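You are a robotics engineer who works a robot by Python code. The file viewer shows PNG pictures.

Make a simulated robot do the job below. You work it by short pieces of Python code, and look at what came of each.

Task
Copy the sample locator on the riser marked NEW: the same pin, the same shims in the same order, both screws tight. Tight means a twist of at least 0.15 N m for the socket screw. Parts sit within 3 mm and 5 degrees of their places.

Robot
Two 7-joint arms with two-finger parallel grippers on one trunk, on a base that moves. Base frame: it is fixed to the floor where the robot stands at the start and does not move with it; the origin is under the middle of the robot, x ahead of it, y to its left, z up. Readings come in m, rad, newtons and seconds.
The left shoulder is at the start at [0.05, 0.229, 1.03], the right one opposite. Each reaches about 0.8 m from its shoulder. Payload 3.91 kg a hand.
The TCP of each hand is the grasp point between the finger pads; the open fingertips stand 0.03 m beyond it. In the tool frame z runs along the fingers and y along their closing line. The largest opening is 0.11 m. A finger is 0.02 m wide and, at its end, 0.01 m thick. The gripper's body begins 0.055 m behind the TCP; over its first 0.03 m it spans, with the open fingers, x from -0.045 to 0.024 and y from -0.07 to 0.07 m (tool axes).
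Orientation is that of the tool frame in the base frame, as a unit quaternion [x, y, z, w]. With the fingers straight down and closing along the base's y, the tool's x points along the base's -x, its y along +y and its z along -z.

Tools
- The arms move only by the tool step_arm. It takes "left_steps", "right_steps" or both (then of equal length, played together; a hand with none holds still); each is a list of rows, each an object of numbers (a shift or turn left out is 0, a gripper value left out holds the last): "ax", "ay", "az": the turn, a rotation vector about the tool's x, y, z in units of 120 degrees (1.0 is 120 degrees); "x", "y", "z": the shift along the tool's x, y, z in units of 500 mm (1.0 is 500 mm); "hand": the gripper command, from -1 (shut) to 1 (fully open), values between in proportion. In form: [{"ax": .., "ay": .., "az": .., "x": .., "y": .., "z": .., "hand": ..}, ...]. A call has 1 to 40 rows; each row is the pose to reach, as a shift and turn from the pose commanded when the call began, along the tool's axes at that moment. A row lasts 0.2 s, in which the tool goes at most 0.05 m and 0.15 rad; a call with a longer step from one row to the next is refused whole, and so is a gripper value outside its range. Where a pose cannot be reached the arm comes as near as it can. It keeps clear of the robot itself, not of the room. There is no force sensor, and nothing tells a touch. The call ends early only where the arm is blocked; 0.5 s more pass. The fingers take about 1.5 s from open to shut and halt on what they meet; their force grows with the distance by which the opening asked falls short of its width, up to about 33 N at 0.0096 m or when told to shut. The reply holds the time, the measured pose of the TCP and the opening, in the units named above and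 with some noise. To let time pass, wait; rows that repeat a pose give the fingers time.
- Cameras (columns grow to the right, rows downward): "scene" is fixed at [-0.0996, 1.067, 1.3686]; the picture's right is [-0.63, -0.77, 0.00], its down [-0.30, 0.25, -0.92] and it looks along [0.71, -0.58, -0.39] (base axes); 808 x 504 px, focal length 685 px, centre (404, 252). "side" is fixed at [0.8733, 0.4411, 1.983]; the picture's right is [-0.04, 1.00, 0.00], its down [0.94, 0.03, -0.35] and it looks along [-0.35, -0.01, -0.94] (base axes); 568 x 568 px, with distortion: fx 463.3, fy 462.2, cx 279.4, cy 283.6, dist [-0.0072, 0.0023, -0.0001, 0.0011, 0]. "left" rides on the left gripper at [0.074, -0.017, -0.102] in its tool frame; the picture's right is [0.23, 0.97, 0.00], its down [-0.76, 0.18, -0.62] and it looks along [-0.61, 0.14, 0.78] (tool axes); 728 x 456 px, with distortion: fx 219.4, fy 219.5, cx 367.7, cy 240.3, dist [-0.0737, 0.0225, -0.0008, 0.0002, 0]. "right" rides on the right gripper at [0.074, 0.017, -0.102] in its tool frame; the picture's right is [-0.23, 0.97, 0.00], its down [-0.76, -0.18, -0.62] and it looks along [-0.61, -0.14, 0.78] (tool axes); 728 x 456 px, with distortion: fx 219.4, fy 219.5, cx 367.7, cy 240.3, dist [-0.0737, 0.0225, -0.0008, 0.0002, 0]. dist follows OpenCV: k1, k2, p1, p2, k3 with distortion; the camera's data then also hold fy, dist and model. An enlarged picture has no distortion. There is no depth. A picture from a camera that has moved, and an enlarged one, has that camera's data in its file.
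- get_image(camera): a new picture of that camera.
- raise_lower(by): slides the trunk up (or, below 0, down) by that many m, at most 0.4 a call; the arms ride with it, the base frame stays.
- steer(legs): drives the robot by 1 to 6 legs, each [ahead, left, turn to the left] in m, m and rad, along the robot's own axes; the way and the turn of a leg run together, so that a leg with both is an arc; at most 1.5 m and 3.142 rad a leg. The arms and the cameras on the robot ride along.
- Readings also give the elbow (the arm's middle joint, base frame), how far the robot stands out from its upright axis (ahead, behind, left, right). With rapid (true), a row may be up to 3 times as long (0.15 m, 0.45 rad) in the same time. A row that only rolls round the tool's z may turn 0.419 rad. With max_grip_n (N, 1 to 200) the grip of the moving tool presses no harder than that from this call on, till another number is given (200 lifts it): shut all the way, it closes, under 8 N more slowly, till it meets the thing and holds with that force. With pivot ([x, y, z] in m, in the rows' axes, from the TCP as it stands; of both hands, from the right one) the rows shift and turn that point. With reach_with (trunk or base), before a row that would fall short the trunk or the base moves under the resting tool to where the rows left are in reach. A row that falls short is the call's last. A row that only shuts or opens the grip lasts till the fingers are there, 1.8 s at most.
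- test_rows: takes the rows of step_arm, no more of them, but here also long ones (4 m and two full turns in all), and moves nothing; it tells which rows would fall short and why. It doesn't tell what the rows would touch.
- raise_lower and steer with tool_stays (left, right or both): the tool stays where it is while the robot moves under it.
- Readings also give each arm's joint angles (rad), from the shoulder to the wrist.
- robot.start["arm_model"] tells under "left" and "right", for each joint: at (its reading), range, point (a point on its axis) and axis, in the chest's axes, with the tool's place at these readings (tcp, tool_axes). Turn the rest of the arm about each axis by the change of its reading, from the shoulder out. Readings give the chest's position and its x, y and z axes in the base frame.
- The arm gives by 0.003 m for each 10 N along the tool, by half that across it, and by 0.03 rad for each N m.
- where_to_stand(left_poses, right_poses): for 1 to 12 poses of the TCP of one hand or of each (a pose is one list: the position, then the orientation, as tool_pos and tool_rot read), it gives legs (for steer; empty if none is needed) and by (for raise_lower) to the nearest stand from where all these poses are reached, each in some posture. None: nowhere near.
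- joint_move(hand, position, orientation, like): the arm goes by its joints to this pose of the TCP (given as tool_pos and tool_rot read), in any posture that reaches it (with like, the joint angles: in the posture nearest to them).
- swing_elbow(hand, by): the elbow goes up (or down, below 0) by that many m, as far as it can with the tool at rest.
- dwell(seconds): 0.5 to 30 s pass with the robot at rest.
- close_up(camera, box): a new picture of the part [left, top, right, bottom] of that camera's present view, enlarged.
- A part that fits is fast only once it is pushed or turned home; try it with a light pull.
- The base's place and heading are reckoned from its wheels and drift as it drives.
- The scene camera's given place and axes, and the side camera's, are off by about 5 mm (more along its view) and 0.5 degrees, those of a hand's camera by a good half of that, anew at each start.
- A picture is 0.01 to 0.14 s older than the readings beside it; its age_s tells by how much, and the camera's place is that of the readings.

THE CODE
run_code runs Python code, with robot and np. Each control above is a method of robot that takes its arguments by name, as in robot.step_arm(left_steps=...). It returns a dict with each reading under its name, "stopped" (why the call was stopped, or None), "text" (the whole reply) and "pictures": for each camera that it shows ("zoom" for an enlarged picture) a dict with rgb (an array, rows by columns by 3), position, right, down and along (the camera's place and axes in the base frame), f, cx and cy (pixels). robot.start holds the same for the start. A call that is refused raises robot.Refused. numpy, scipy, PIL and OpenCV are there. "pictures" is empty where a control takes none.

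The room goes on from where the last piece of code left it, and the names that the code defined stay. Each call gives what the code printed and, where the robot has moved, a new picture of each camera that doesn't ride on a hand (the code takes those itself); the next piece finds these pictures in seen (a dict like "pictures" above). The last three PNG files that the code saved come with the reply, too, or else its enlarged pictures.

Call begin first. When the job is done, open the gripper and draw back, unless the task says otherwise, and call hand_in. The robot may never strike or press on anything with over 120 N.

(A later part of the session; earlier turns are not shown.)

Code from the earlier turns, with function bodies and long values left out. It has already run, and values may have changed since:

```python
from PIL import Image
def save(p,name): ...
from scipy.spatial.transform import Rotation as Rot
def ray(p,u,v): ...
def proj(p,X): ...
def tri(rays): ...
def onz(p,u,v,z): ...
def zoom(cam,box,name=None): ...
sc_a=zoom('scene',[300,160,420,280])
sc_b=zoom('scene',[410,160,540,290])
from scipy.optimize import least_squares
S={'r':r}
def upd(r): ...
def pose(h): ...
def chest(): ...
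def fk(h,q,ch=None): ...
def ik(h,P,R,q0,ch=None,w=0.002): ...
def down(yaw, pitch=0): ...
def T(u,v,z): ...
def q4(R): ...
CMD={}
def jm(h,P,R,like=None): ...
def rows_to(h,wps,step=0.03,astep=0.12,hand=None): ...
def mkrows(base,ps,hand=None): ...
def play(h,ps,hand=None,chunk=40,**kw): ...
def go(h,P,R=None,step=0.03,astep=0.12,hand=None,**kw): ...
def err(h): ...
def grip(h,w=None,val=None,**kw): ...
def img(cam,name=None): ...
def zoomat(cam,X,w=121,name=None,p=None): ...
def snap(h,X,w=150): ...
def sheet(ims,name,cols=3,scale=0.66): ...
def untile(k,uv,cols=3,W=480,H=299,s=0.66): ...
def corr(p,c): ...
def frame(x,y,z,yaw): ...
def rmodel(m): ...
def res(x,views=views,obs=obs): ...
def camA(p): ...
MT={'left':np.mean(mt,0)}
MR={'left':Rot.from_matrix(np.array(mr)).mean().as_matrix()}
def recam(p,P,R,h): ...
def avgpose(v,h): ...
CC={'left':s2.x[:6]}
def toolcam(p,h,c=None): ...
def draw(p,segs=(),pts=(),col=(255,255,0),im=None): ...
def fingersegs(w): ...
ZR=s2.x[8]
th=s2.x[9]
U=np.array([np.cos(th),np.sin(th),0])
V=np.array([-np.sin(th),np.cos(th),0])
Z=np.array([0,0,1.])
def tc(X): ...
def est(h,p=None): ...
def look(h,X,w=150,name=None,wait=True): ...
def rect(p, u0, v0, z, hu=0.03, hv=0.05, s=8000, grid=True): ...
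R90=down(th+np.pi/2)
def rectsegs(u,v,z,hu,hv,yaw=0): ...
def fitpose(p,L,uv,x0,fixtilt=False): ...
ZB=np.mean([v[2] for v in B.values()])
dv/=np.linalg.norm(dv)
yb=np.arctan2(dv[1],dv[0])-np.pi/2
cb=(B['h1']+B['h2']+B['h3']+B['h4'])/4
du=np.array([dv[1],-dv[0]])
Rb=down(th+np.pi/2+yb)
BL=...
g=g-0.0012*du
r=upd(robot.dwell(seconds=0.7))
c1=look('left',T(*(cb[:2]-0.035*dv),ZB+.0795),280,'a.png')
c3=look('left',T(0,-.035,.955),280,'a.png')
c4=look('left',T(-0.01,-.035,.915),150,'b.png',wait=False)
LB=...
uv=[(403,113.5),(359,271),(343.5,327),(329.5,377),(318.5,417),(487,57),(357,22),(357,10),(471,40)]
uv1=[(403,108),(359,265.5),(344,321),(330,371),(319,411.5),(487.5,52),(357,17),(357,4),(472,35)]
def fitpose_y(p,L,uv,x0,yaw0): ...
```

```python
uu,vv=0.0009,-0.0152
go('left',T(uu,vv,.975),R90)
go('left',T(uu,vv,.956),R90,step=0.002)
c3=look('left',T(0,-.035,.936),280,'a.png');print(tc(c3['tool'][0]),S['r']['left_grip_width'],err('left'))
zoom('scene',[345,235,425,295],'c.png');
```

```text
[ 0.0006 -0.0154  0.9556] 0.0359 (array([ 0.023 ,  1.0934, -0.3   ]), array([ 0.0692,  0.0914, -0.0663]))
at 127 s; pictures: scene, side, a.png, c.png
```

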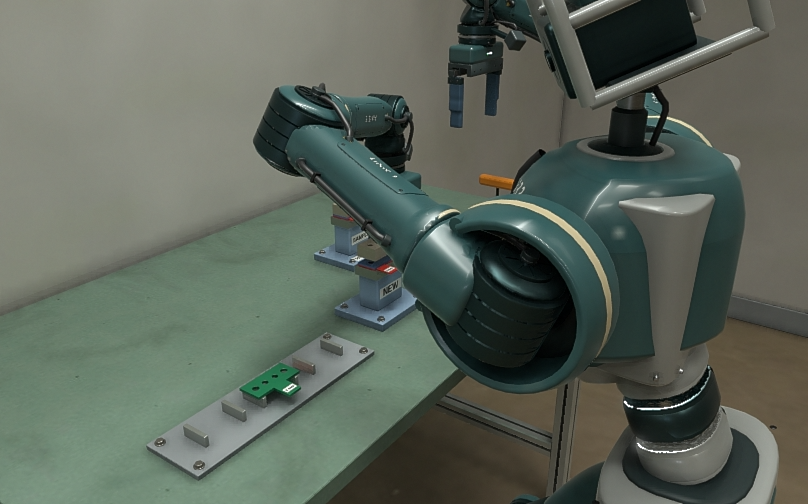

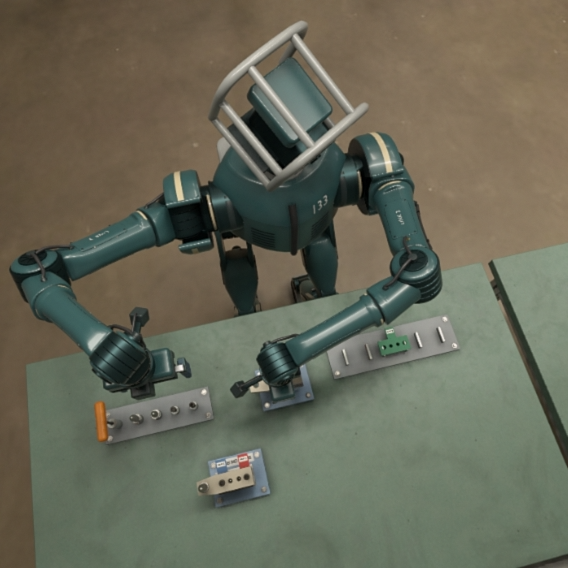

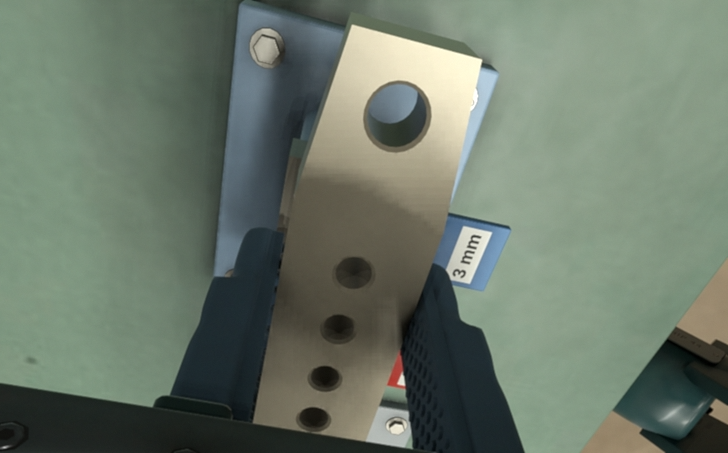

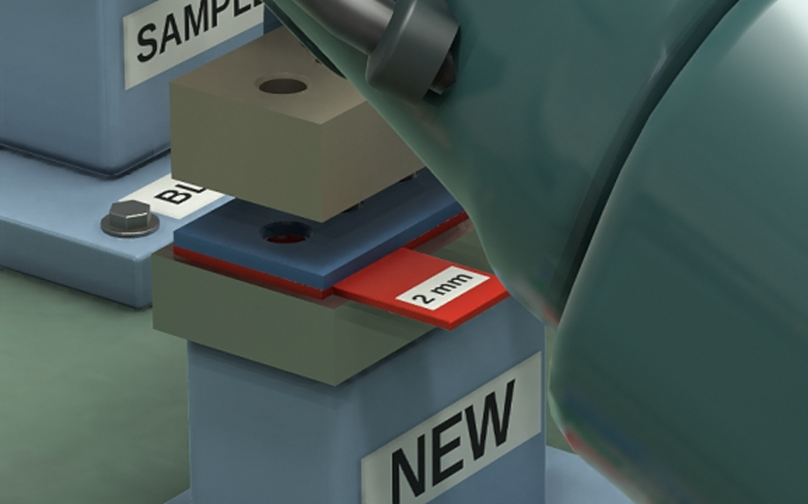

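```python
go('left',T(uu,vv,.9472),R90,step=0.0015)
c3=look('left',T(0,-.035,.928),280,'a.png');print(tc(c3['tool'][0]),S['r']['left_grip_width'],err('left'))
zoom('scene',[345,235,425,295],'c.png');
```

```text
[ 0.0006 -0.0148  0.947 ] 0.0359 (array([-1.777 ,  0.8934,  0.    ]), array([ 0.1383,  0.1827, -0.0663]))
at 129 s; pictures: scene, side, a.png, c.png
```

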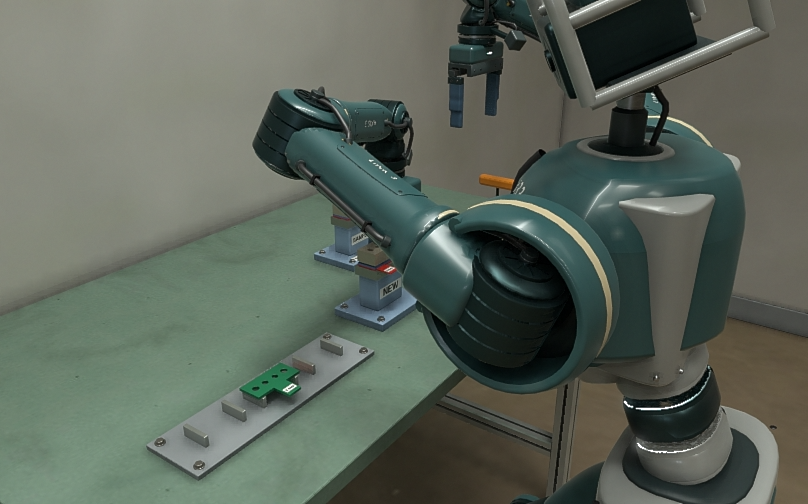

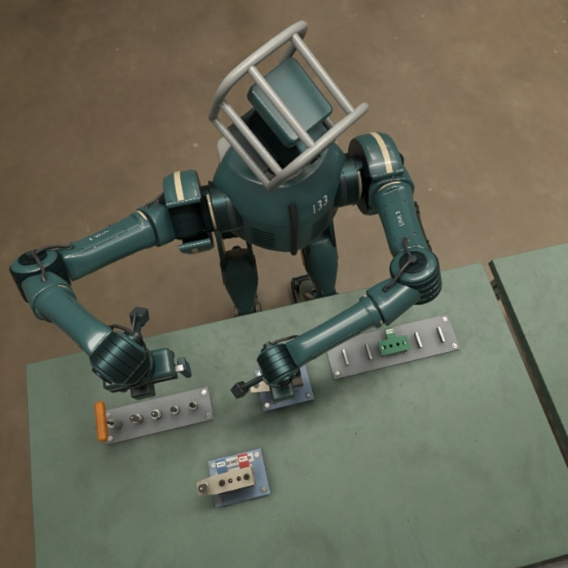

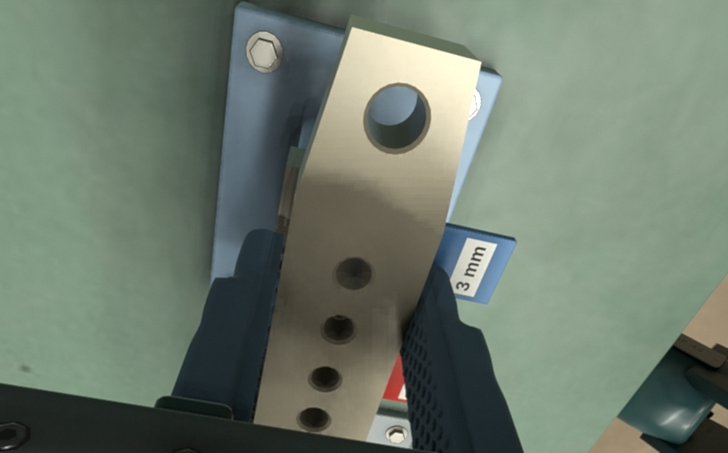

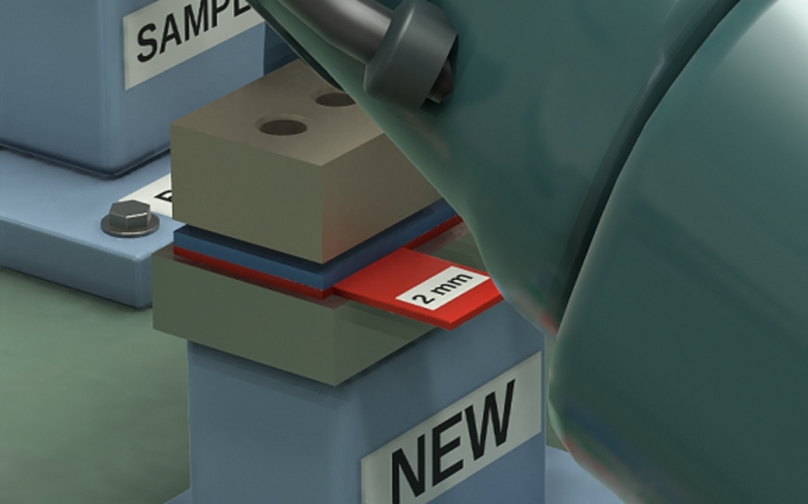

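```python
go('left',T(uu,vv,.9460),R90,step=0.001)
print(grip('left',0.056))
go('left',T(uu,vv,1.0),R90,step=0.012)
c3=look('left',T(0,-.025,.93),230)
Image.fromarray(draw(c3,[frame(*T(0,0,ZR+.025),th)(BL)])).save('a.png')
go('left',T(-0.02,0.25,1.0),R90)
go('left',T(-0.02,0.25,0.93),R90)
zoom('scene',[345,230,425,290],'c.png');
```

```text
0.0559
at 136 s; pictures: scene, side, a.png, c.png
```

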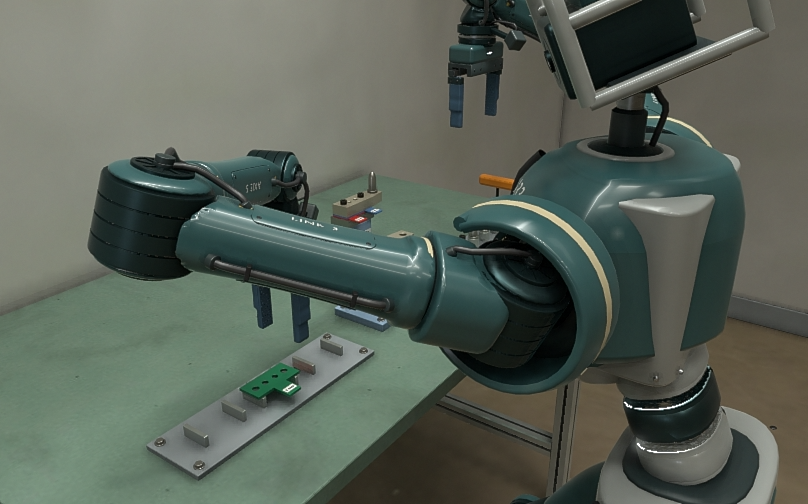

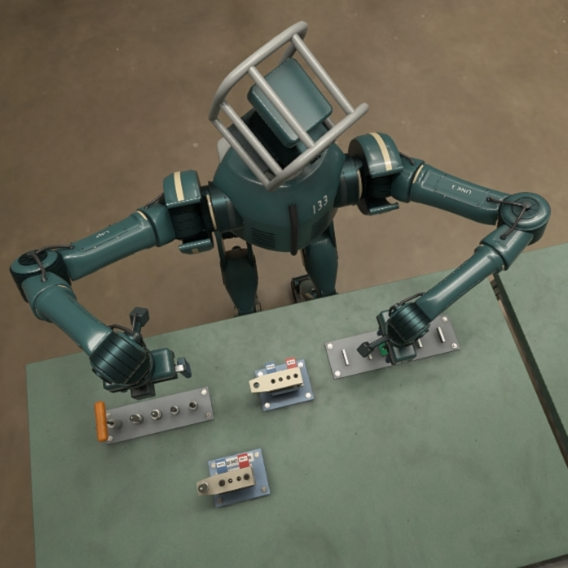

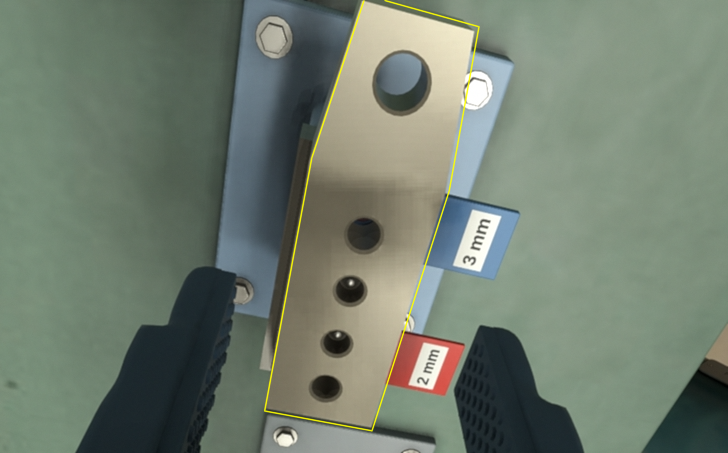

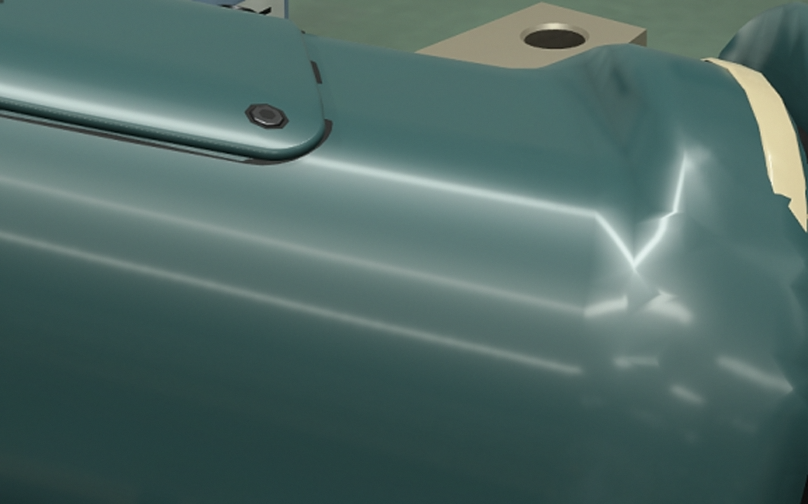

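```python
go('left',T(-0.06,0.44,0.92),down(th+np.radians(30)))
zoom('scene',[345,225,425,285],'c.png')
ZT=ZR+0.025
r=go('right',T(0,-0.25,1.05),down(th));print(r['right_joint angles'])
r=go('right',T(0,-0.02,1.02),down(th));print(r['right_joint angles'],r['right_elbow'])
viewsR=[]
specs=[(0,0,0,0,1.015),(-40,0,0,0,1.025),(45,0,0,0,1.025),(90,0,0,0,1.03),(135,0,0,0,1.025),(180,0,0,0,1.015),(255,0,0.0,0,1.04),(0,20,0,0,1.03),(0,-15,0,0,1.025)]
cur=0
for yaw,pit,du_,dv_,zz in specs:
    P=T(du_,dv_-0.02,zz)
    if abs(yaw-cur)>120: go('right',P,down(th+np.radians((yaw+cur)/2)))
    cur=yaw
    r=go('right',P,down(th+np.radians(yaw),np.radians(pit)))
    v=snap('right',T(0,-0.02,ZT),220);v['cmd']=CMD['right'];viewsR.append(v);print(yaw,pit,err('right'),r['right_joint angles'])
sheet([v['z']['rgb'] for v in viewsR],'a.png')
```

```text
[2.147, 1.1, -1.799, 1.733, -1.265, 1.815, -2.498]
[2.044, 0.553, -1.749, 1.761, -1.164, 1.576, -1.967] [0.6651, 0.1243, 1.2021]
0 0 (array([-0.414 ,  1.2574, -0.3   ]), array([-0.0157,  0.1135, -0.1252])) [2.035, 0.559, -1.752, 1.773, -1.173, 1.566, -1.962]
-40 0 (array([-0.214 , -1.2426,  0.7   ]), array([-0.112 ,  0.0241,  0.121 ])) [2.124, 0.545, -1.838, 1.763, -1.105, 1.525, -1.302]
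45 0 (array([-0.114 , -1.3426,  1.    ]), array([ 0.1568, -0.0409, -0.2406])) [1.972, 0.567, -1.646, 1.763, -1.211, 1.644, -2.73]
90 0 (array([ 0.286 , -0.4426, -2.5   ]), array([  0.0921,  -0.0697, -24.352 ])) [1.569, 0.504, -1.133, 1.765, -1.484, 1.997, -3.009]
135 0 (array([-0.514 , -0.0426,  2.1   ]), array([  0.0307,   0.1178, -68.7804])) [1.571, 0.501, -1.134, 1.765, -1.482, 1.998, -3.014]
180 0 (array([-2.114 ,  1.0574, 11.4   ]), array([  -0.0186,    0.1345, -113.7804])) [1.569, 0.503, -1.133, 1.77, -1.48, 1.998, -3.009]
255 0 (array([ -3.014 ,   0.9574, -12.9   ]), array([  0.0016,  -0.2433, 171.5427])) [1.569, 0.503, -1.133, 1.777, -1.478, 1.998, -3.012]
0 20 (array([ -1.914 ,   1.7574, -12.9   ]), array([ -0.3769,  -0.1511, 171.2231])) [2.005, 0.489, -1.819, 1.532, -0.873, 1.693, 1.162]
0 -15 (array([ -3.914 ,   1.2574, -11.    ]), array([ -0.135 ,  -0.0134, 171.3041])) [2.19, 0.569, -1.887, 1.977, -1.347, 1.386, 1.484]
at 164 s; pictures: scene, side, c.png, a.png
```

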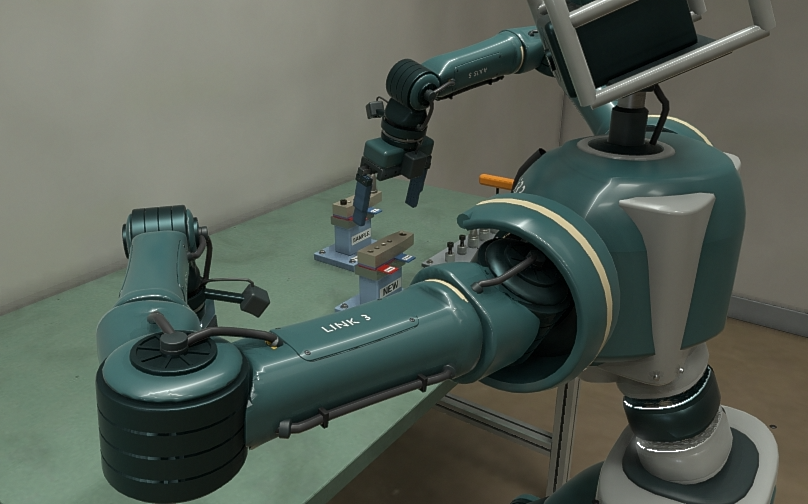

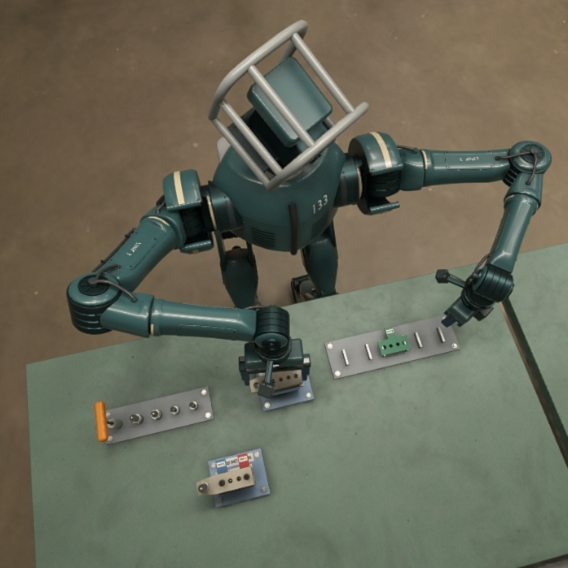

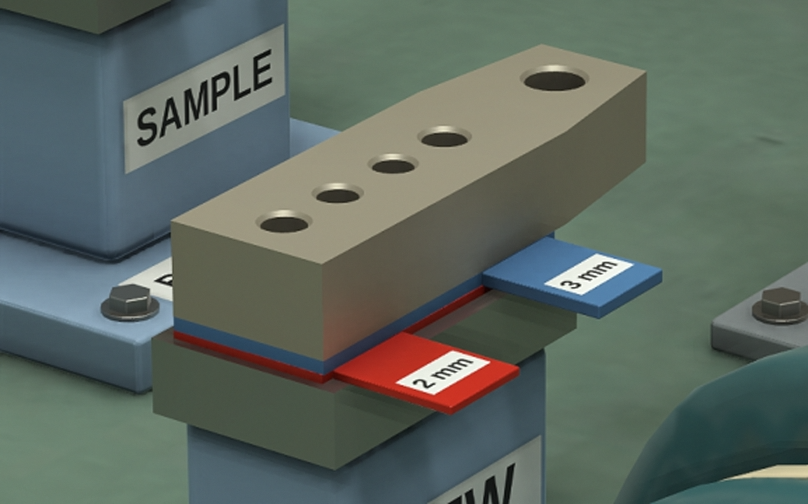

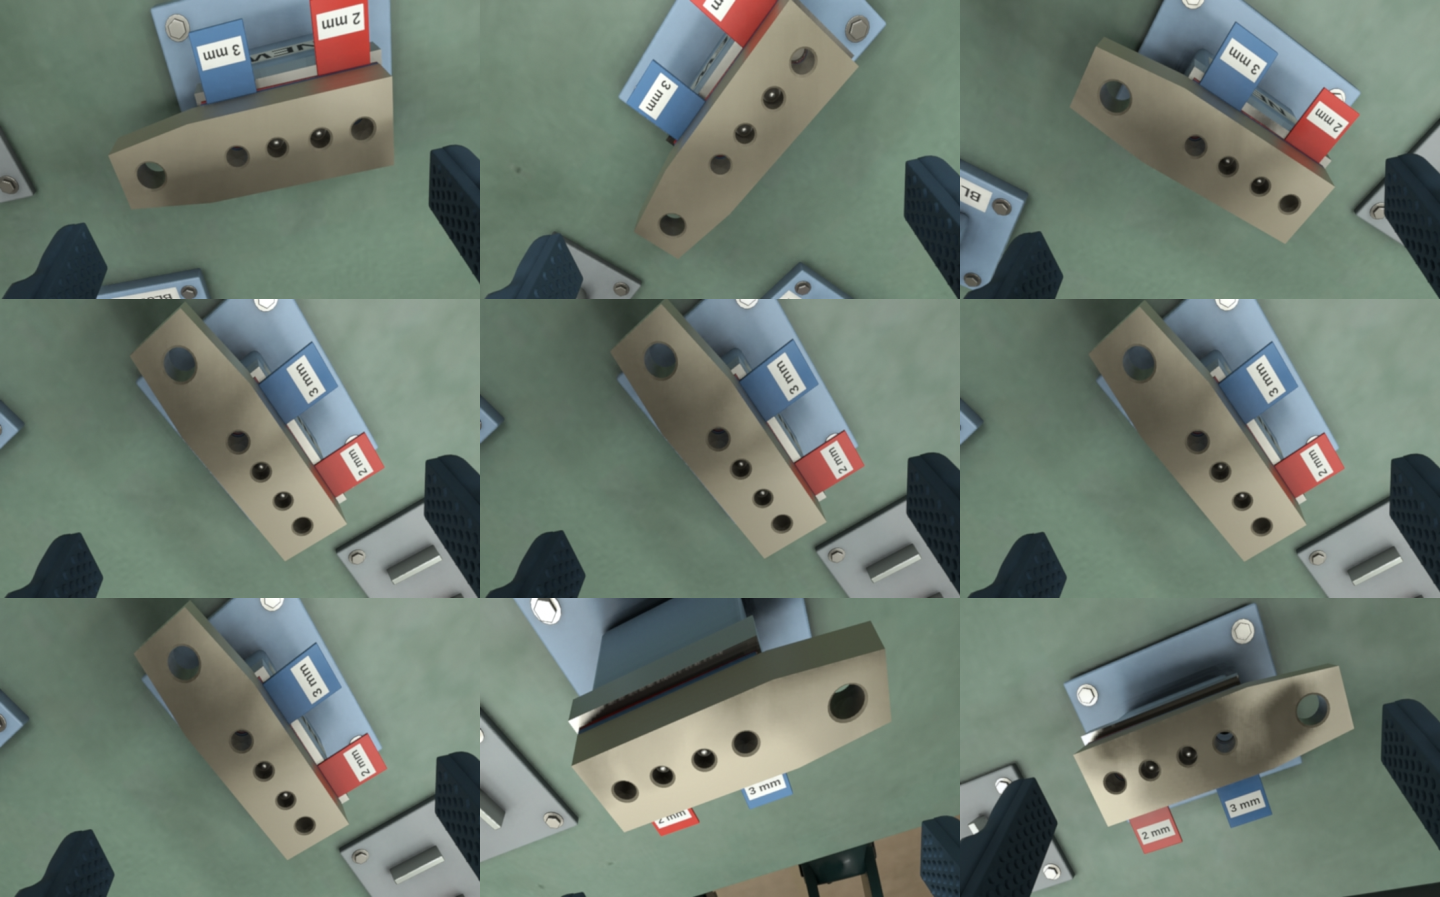

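```python
print(robot.test_rows(right_steps=[{'az':-1.0},{'az':-2.0},{'az':-2.3}])['text'])
P,R=pose('right');print(tc(P))
Rn=down(th+np.radians(-180));Pn=T(0,-0.02,1.04)
q,e=ik('right',Pn,Rn,S['r']['right_joint angles']);print(q)
r=jm('right',Pn,Rn,q);print(r['text'],err('right'))
class Off(Exception): pass
def play(h,ps,hand=None,chunk=40,tol=(0.005,3.0),**kw):
    i=0
    while i<len(ps):
        n=min(chunk,len(ps)-i)
        for j in range(n):
            if np.linalg.norm(Rot.from_matrix(CMD[h][1].T@ps[i+j][1]).as_rotvec())>2.05: n=max(1,j);break
        r=upd(robot.step_arm(**{h+'_steps':mkrows(CMD[h],ps[i:i+n],hand)},**kw))
        CMD[h]=ps[i+n-1];i+=n
        e,a=err(h)
        if r['stopped'] or 'short' in r['text'] or np.linalg.norm(e)>tol[0]*1000 or np.linalg.norm(a)>tol[1]:
            print(r['text']);raise Off('%s %s %s'%(r['stopped'],e,a))
    return r
def yawof(h):
    # unwrapped yaw from the table's ahead direction, in degrees, on the side of the wrist's travel
    R=CMD[h][1];y=np.degrees(np.arctan2(-R[1,0],-R[0,0])-th)
    q7=S['r'][h+'_joint angles'][6];g=np.degrees(-(q7+2.0)) if h=='right' else np.degrees(q7+2.0)
    return y+360*np.round((g-y)/360)
def goy(h,P,yaw,pitch=0,step=0.03,astep=0.12,**kw):
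    y0=yawof(h);P0=CMD[h][0];n=int(np.ceil(abs(yaw-y0)/90)) or 1
    wps=[(P0+(P-P0)*i/n,down(th+np.radians(y0+(yaw-y0)*i/n),np.radians(pitch)*(i==n))) for i in range(1,n+1)]
    return play(h,rows_to(h,wps,step,astep),**kw)
print(yawof('right'),yawof('left'))
```

```text
right hand would fall short: row 3 (row 3: joint 7 at its end (1 is at the shoulder); short by 0.001 m and 0.297 rad; another posture of the arm reaches the last pose; with reach_with the robot looks for a place from which the rows are in reach)
[-0.0034 -0.0177  1.014 ]
[ 2.1235  0.5456 -1.797   1.7448 -1.0985  1.5665  1.1434]
clock: 165.4
left_tool_pos: [0.5362, 0.8466, 0.9192]
left_tool_rot: [-0.391, 0.92, -0.002, -0.001]
left_grip_width: 0.0559
left_joint angles: [2.051, 1.374, -1.998, 2.086, -1.466, 1.564, -1.923]
left_elbow: [0.2535, 0.9512, 1.1072]
right_tool_pos: [0.7209, 0.4202, 1.0394]
right_tool_rot: [0.991, 0.136, 0.001, 0.0]
right_grip_width: 0.1098
right_joint angles: [2.135, 0.541, -1.81, 1.738, -1.091, 1.562, 1.136]
right_elbow: [0.6561, 0.1272, 1.2242]
trunk travel left (down, up): [-0.3, 0.203]
robot x, y, heading: [0.2797, 0.4052, 0.277]
stands out: [0.528, 0.295, 0.595, 0.437]
chest position: [0.2798, 0.4073, 1.0816]
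chest axes: [[0.9626, 0.2709, 0.0001], [-0.2709, 0.9626, -0.0001], [-0.0001, 0.0, 1.0]] (array([ 0.986 ,  0.6574, -0.6   ]), array([ 0.0157, -0.1135, -0.1252]))
-180.0 30.000000000000018
at 165 s; pictures: scene, side
```

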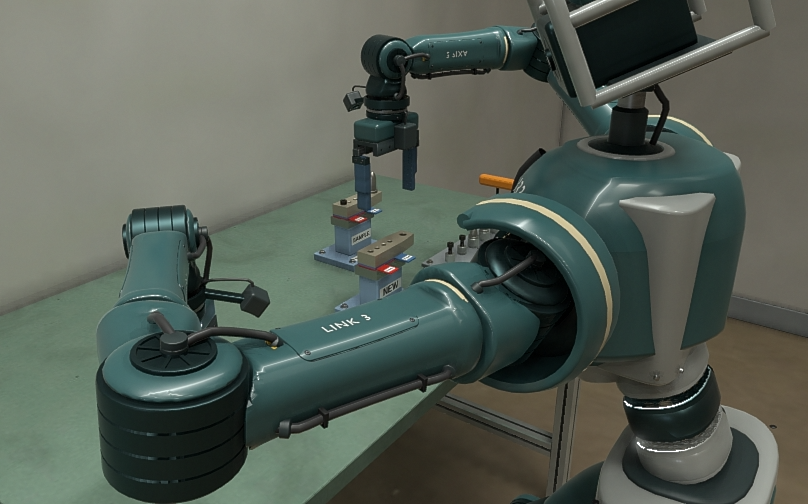

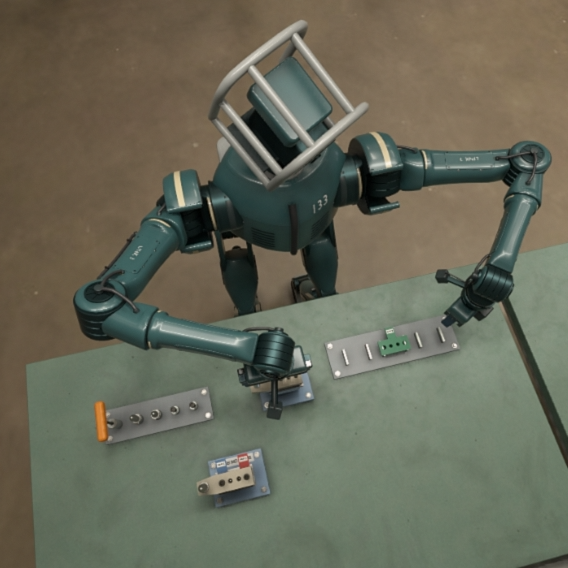

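```python
viewsR=viewsR[:3]
for yaw,pit,zz in [(-180,0,1.02),(-240,0,1.04),(-135,0,1.025),(-90,0,1.035),(0,20,1.03),(0,-15,1.025)]:
    r=goy('right',T(0,-0.02,zz),yaw,pit)
    v=snap('right',T(0,-0.02,ZT),220);v['cmd']=CMD['right'];viewsR.append(v);print(yaw,pit,err('right'),r['right_joint angles'])
sheet([v['z']['rgb'] for v in viewsR],'a.png')
```

```text
-180 0 (array([-0.014 , -1.5426, -0.1   ]), array([-0.0978, -0.1292, -0.0117])) [2.103, 0.55, -1.827, 1.775, -1.126, 1.522, 1.154]
-240 0 (array([-0.414 , -0.5426, -0.1   ]), array([ 0.    ,  0.    , -0.1648])) [2.243, 0.513, -1.946, 1.74, -1.007, 1.477, 2.14]
-135 0 (array([-0.114 , -0.6426,  0.6   ]), array([-0.0409, -0.1568, -0.0839])) [2.032, 0.56, -1.716, 1.761, -1.173, 1.602, 0.391]
-90 0 (array([0.886 , 0.8574, 0.7   ]), array([ 0.1828, -0.1383, -0.2268])) [1.983, 0.562, -1.623, 1.749, -1.203, 1.672, -0.375]
0 20 (array([0.486 , 1.0574, 1.1   ]), array([-0.1834, -0.0145, -0.1502])) [1.951, 0.637, -1.557, 2.014, -1.536, 1.593, -1.763]
0 -15 (array([-1.014 ,  0.0574, -0.7   ]), array([ 0.121 , -0.0157,  0.116 ])) [1.881, 0.497, -1.59, 1.562, -1.063, 1.819, -2.021]
at 181 s; pictures: scene, side, a.png
```

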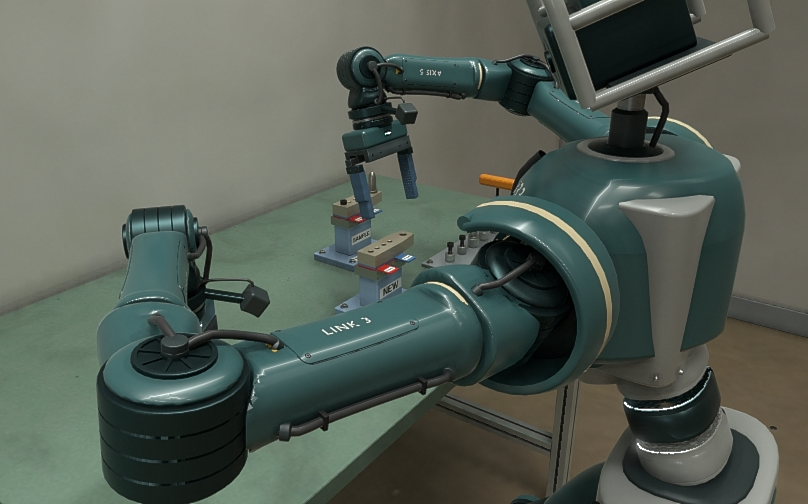

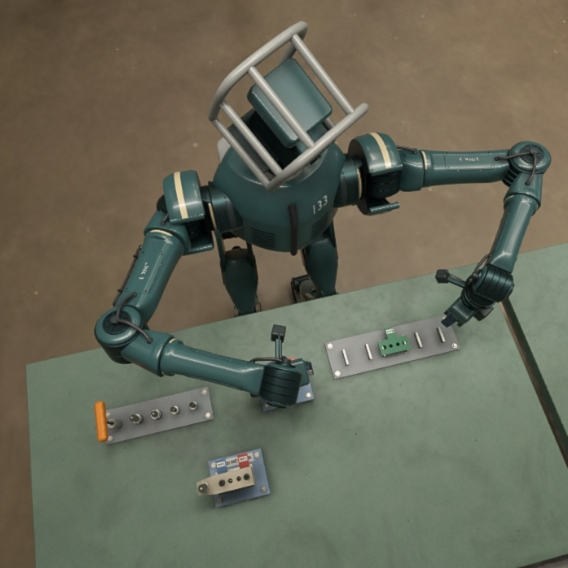

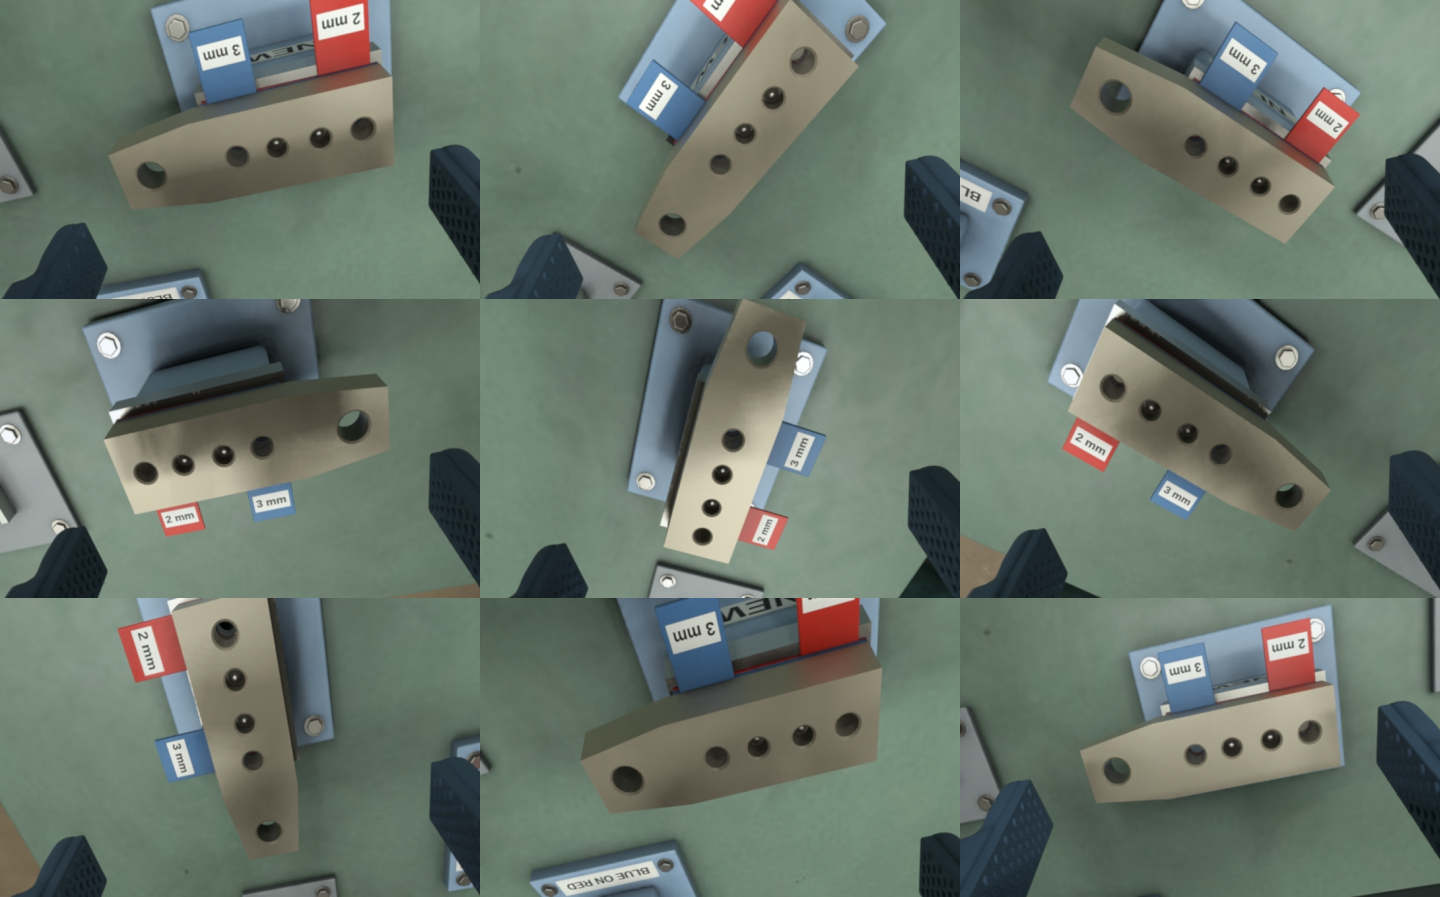

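```python
obsR=[dict(pin=(151,175),h1=(237,157),h4=(363,129),nn=(109,156),nf=(131,209),tn=(392,76),tf=(394,165)),
dict(pin=(672,225),h1=(720,165),h4=(803,61),nn=(635,233),nf=(677,258),tf=(857,66)),
dict(pin=(1115,96),h1=(1195,147),h4=(1289,204),nf=(1071,106),tn=(1334,189),tf=(1286,244)),
dict(pin=(353,426),h1=(262,448),h4=(145,473),nf=(388,387),nn=(389,450),tf=(105,439),tn=(134,514)),
dict(pin=(761,347),h1=(733,440),h4=(703,537),tf=(665,547),tn=(728,563)),
dict(pin=(1289,496),h1=(1220,455),h4=(1112,388),nf=(1330,491),nn=(1297,530),tn=(1068,412)),
dict(pin=(269,832),h1=(252,761),h4=(225,635),nn=(252,858),nf=(298,850)),
dict(pin=(627,779),h1=(717,758),h4=(847,725),nn=(581,762),nf=(610,812),tn=(881,668),tf=(877,761)),
dict(pin=(1117,771),h1=(1196,755),h4=(1310,732),nn=(1080,751),nf=(1096,803),tn=(1333,684),tf=(1340,765))]
MT['right']=np.array([0.074,0.017,-0.102])
MR['right']=Rot.from_matrix(np.array([v['pose'][1].T@camA(v['z']) for v in viewsR])).mean().as_matrix();print(MR['right'])
def resR(x,vs):
    F=frame(*x[6:10]);M=dict(pin=(0,x[10],0),h1=(0,-.026,0),h4=(0,.026,0),nn=(-x[11],x[12],0),nf=(x[11],x[12],0),tn=(-.018,.038,0),tf=(.018,.038,0));out=[]
    for k,(v,o) in enumerate(zip(vs,obsR)):
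        p=corr(v,x[:6])
        for n,uv in o.items(): out+=list(proj(p,F(M[n]))[0]-untile(k,uv))
    return np.r_[out,x[:3]/0.003,x[3:6]/0.006]
xr0=np.r_[np.zeros(6),T(0,0,ZT),th,-.065,.013,-.079]
for name,getp in [('cmd',lambda v:v['cmd']),('fk',lambda v:fk('right',v['q'])[:2]),('avg',lambda v:avgpose(v,'right'))]:
    vs=[recam(v['z'],*getp(v),'right') for v in viewsR]
    s3=least_squares(resR,xr0,x_scale=0.001,args=(vs,));print(name,s3.x,tc(s3.x[6:9])*1000,np.sqrt(np.mean(s3.fun**2)))
CC['right']=s3.x[:6]
r=goy('right',T(0,-0.15,1.02),0)
for k,w in enumerate([0.06,0.02]):
    ww=grip('right',w);r=upd(robot.dwell(seconds=0.5));ww=r['right_grip_width'];print(ww)
    p=img('right');pt=toolcam(p,'right')
    u,v=proj(pt,[0,0,0.02])[0];hw=80 if w>0.05 else 60
    z=zoom('right',[int(u-hw),int(v-hw*.62),int(u+hw),int(v+hw*.62)])
    Image.fromarray(draw(toolcam(z,'right'),fingersegs(ww))).save('f%d.png'%k)
```

```text
[[-0.2267 -0.7616 -0.6071]
 [ 0.974  -0.1771 -0.1416]
 [ 0.0003 -0.6234  0.7819]]
cmd [-0.0031  0.0015 -0.0011  0.0011  0.0057 -0.0215  0.7144  0.4394  0.9338  0.2948 -0.0644  0.0126 -0.0785] [  0.1119   0.6232 933.8493] 1.4255837738257102
fk [-0.0023  0.0006 -0.0015 -0.0046 -0.0062 -0.002   0.7154  0.4409  0.9324  0.2698 -0.0645  0.0126 -0.0785] [  1.5004   1.7961 932.3754] 1.345255467628117
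avg [-0.0027  0.0012 -0.0013 -0.0012 -0.0002 -0.0117  0.7149  0.4402  0.9331  0.2821 -0.0644  0.0126 -0.0785] [  0.8118   1.1836 933.1173] 1.213429821920446
0.0598
0.0202
at 186 s; pictures: scene, side, f0.png, f1.png
```

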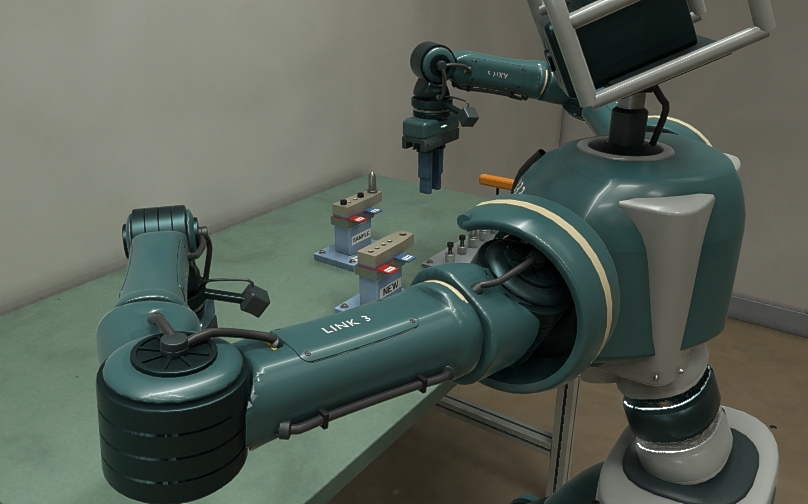

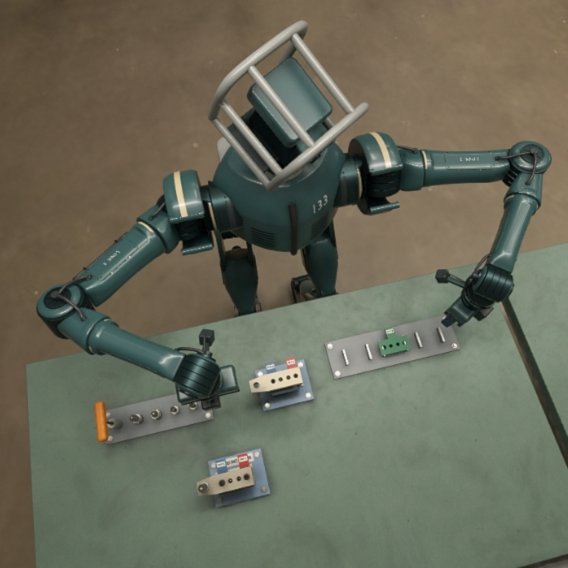

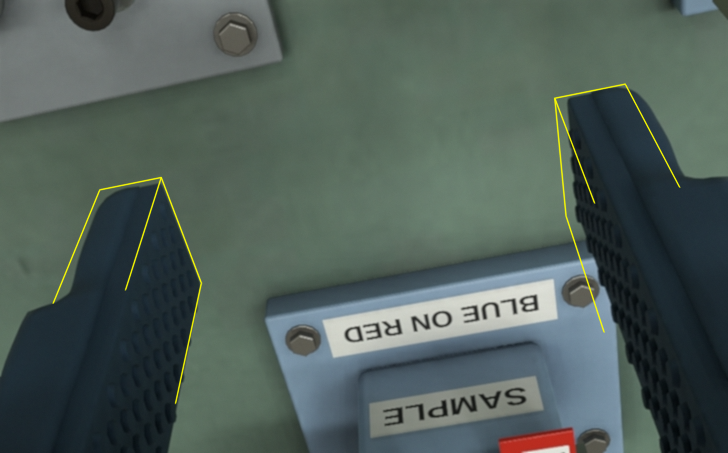

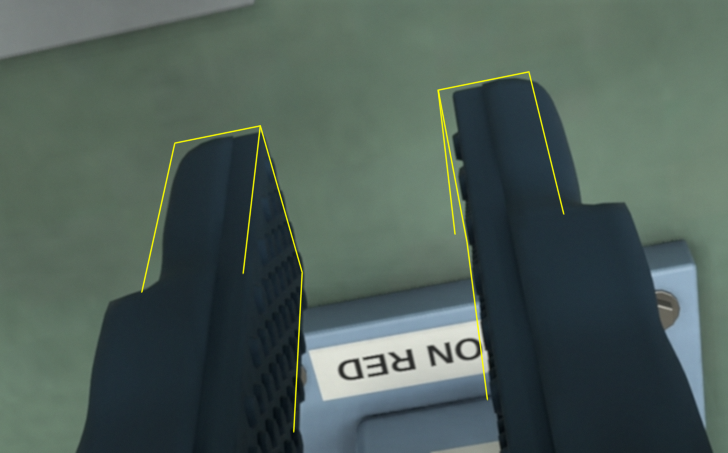

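```python
zf=z
def resR2(x,vs):
    p=toolcam(zf,'right',x[:6]);w=0.0202/2+0.0005
    f=(proj(p,[(.0098,-w,.03),(.0098,w,.03)])-np.array([(260,132),(453,93)])).ravel()
    return np.r_[resR(x,vs),(x[9]-th)/0.002,(x[8]-ZT)/0.0007,f*0.7]
s3=least_squares(resR2,s3.x,x_scale=0.001,args=(vs,));print(s3.x,tc(s3.x[6:9])*1000,np.sqrt(np.mean(s3.fun**2)),s3.fun[-6:])
CC['right']=s3.x[:6]
grip('right',0.06)
goy('right',T(0,-0.245,0.95),0)
a=look('right',T(0.003,-0.243,.86),130,'a.png')
a2=look('right',T(0.003,-0.335,.87),130,wait=False)
goy('right',T(0,-0.245,0.95),-90)
b=look('right',T(0.003,-0.243,.86),150,'b.png')
save(a2,'c.png');print(S['r']['right_joint angles'],S['r']['right_elbow'])
```

```text
[-0.0045  0.0005 -0.001  -0.0036  0.0058 -0.0046  0.715   0.4401  0.933   0.2775 -0.0643  0.0126 -0.0783] [  0.8867   1.1179 932.9911] 1.292268351501924 [ 1.2683 -2.388   1.082  -0.8507 -3.1432 -0.5516]
[1.82, 1.168, -1.681, 1.859, -1.443, 1.66, -0.88] [0.596, -0.0305, 1.1109]
at 192 s; pictures: scene, side, a.png, b.png, c.png
```

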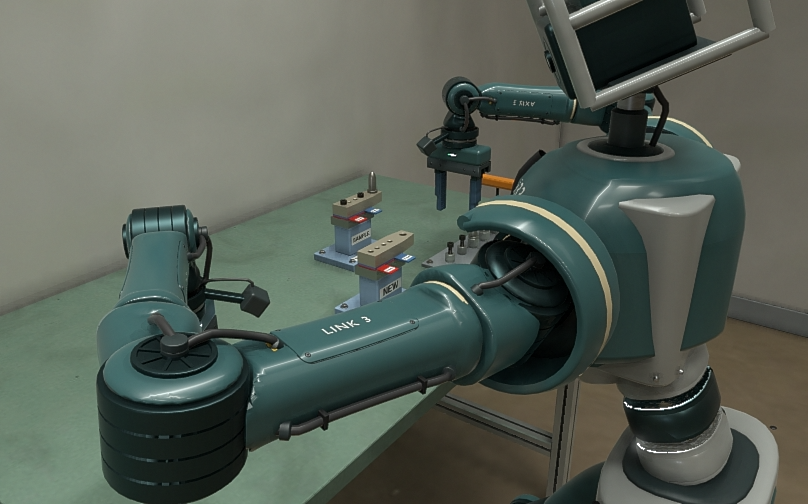

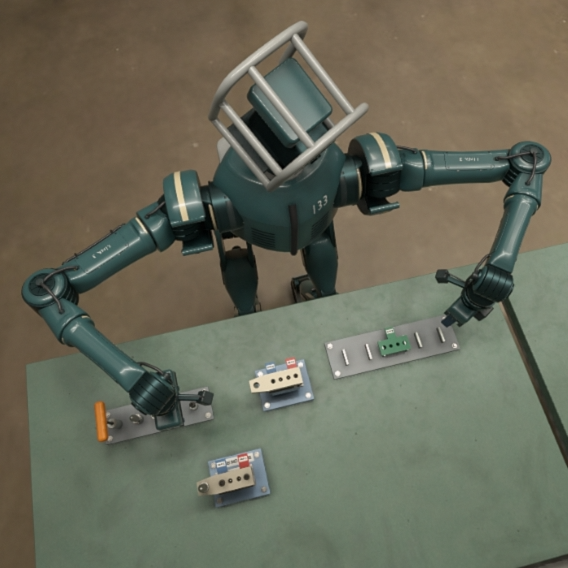

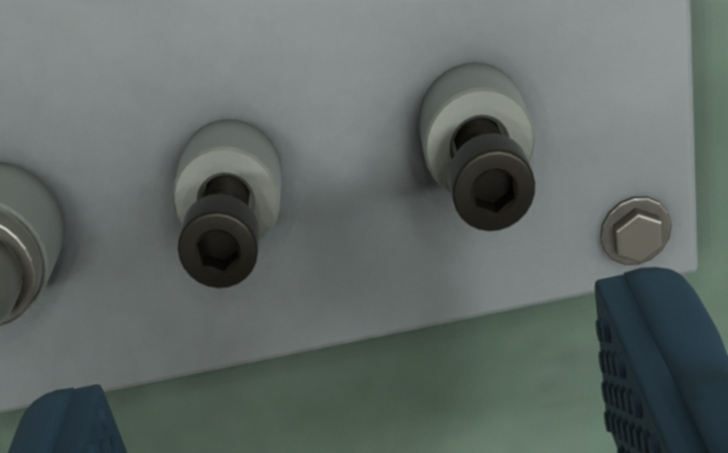

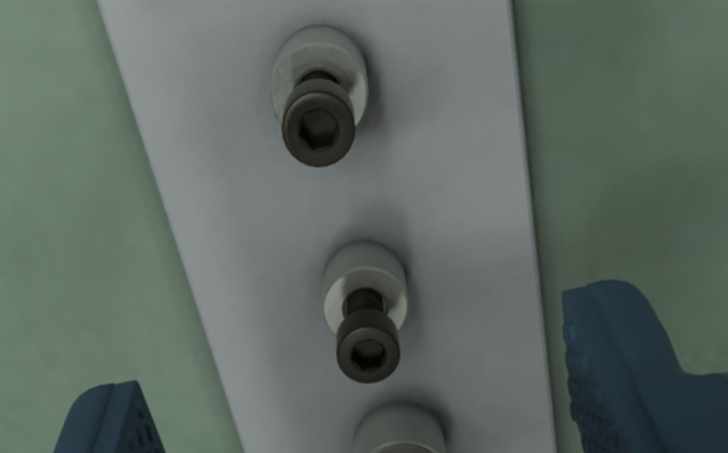

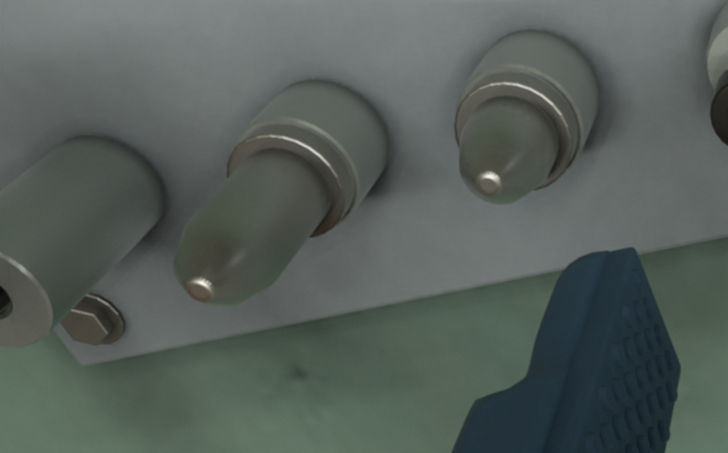

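```python
S1=tc(tri([ray(a,494,190),ray(b,318.5,129.5)])[0]);S2=tc(tri([ray(a,217.5,250),ray(b,368,354.5)])[0])
print(S1*1000,S2*1000,tri([ray(a,494,190),ray(b,318.5,129.5)])[1])
print('head dia',np.linalg.norm(onz(a,452.5,190,S1[2])-onz(a,535.5,188,S1[2])))
H1=tc(tri([ray(a,479,141),ray(b,319.5,93)])[0]);print('holder top',H1*1000)
def onvert(p,uv,X):
    Y,e=tri([ray(p,*uv),(X,Z)]);return Y[2],e[0]
# scene pictures (fixed-camera frame)
sp=np.array([0.9434,0.291,0.99]);lp=np.array([0.7863,0.1932,0.88])+2*np.array([0.0123,-0.0429,0]);shp=np.array([0.7863,0.1932,0.88])+np.array([0.0123,-0.0429,0])
def wid(p,u1,u2,X): return (u2-u1)/p['f']*((X-p['position'])@p['along'])
print('sample pin tip/collar top/block',onvert(sc_a,(456,49),sp),onvert(sc_a,(456,124),sp),onvert(sc_a,(456,134),sp),wid(sc_a,440,473,sp),wid(sc_a,435,478,sp))
print('long',onvert(sc_b,(444,200),lp),onvert(sc_b,(440,266),lp),onvert(sc_b,(440,276),lp),wid(sc_b,427,457,lp),wid(sc_b,420,459,lp))
print('short',onvert(sc_b,(400,257),shp),onvert(sc_b,(398,292),shp),wid(sc_b,384,414,shp))
s1f=np.array([0.774,0.2361,0.88])
print('screw top, head bottom, holder top, plate',[onvert(sc_b,uv,s1f)[0] for uv in [(309,321),(308,335),(307,364),(307,392)]],wid(sc_b,300,316,s1f))
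kf=lp+np.array([0.0135,-0.048,0])
print('key',[onvert(sc_b,uv,kf) for uv in [(495,68),(493,102),(487,203),(483,279)]],wid(sc_b,483,495,kf))
zoom('scene',[435,225,485,270],'a.png');zoom('scene',[350,165,400,205],'b.png');
Image.fromarray(np.hstack([rect(a,S1[0],S1[1],S1[2],.01,.01,20000),rect(a,S2[0],S2[1],S2[2],.01,.01,20000)])).point(lambda x:min(255,x*2.5)).save('c.png')
```

```text
[  -0.6436 -221.4662  864.2017] [  -0.6519 -266.9958  863.7002] [0.00025995318756540683, 0.0002599531875656592]
head dia 0.013173261949395495
holder top [  -0.6234 -221.4542  840.6981]
sample pin tip/collar top/block (np.float64(0.9913092755933459), 0.0009130973357271958) (np.float64(0.9547052278216174), 0.0012416361819003719) (np.float64(0.9497661008152066), 0.0012859673745453729) 0.01541861220657277 0.020090918935837244
long (np.float64(0.9034429355848986), 0.0003367715038048385) (np.float64(0.8664373926858814), 0.0005388700794741579) (np.float64(0.8607785938123739), 0.0004105093924602482) 0.015812037825415362 0.02055564917303997
short (np.float64(0.8854295656689862), 0.0005246069707222749) (np.float64(0.8661033554279224), 0.0006562836933502358) 0.01543002083411822
screw top, head bottom, holder top, plate [np.float64(0.8797848129645104), np.float64(0.8723706865498164), np.float64(0.8569229045612119), np.float64(0.841886576763149)] 0.007821859654146102
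key [(np.float64(0.9629444593715663), 0.0002783885815438113), (np.float64(0.9441726592072249), 0.0003062048950074102), (np.float64(0.887237400089242), 0.0004063003778439912), (np.float64(0.8432169837238233), 0.0003443929026892274)] 0.006494942696756207
at 192 s; pictures: a.png, b.png, c.png
```

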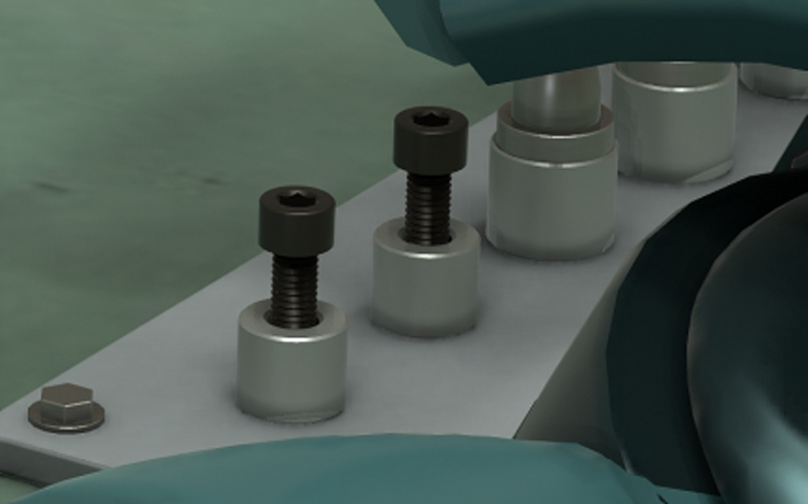

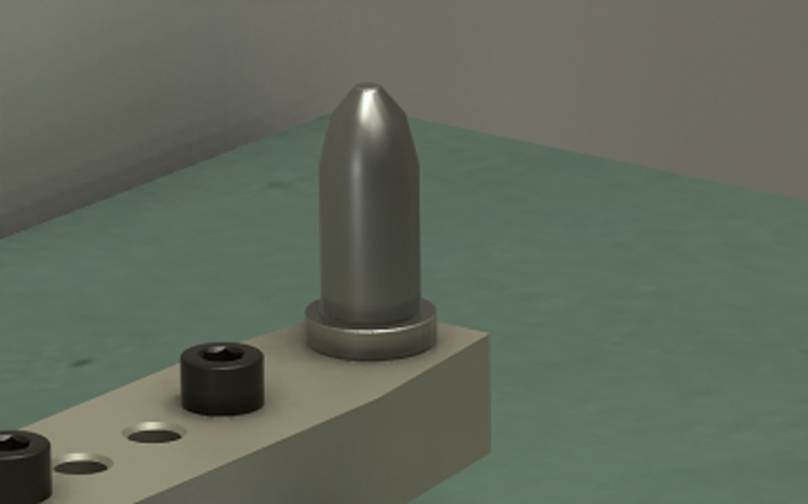

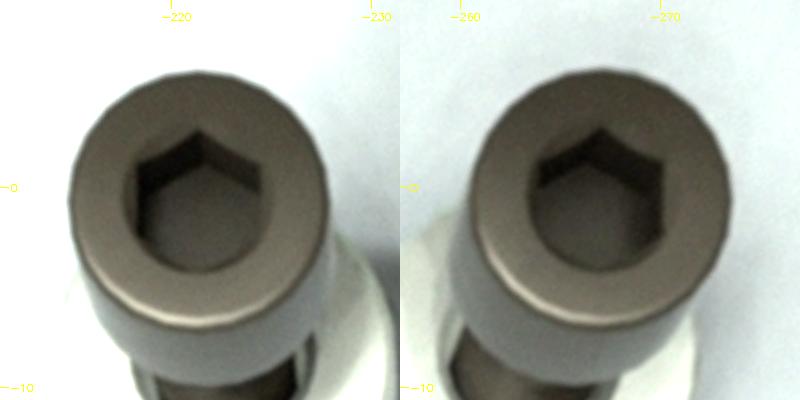

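```python
def circ(c,r,n=48):
    a=np.linspace(0,2*np.pi,n+1);return np.asarray(c)+r*(np.outer(np.cos(a),U)+np.outer(np.sin(a),V))
goy('right',T(S1[0],S1[1],0.95),0)
grip('right',0.03)
goy('right',T(S1[0],S1[1],0.905),0,step=0.015)
goy('right',T(S1[0],S1[1],0.885),0,step=0.006)
c_=look('right',T(*S1),121)
P,R=c_['tool'];print(tc(P))
Image.fromarray(draw(c_,[circ(T(*S1),.0065)]+[[P+R@np.array(x) for x in sg] for sg in fingersegs(0.03)])).save('a.png')
zoom('scene',[425,215,485,270],'b.png');
```

```text
[ 0.0002 -0.2217  0.885 ]
at 199 s; pictures: scene, side, a.png, b.png
```

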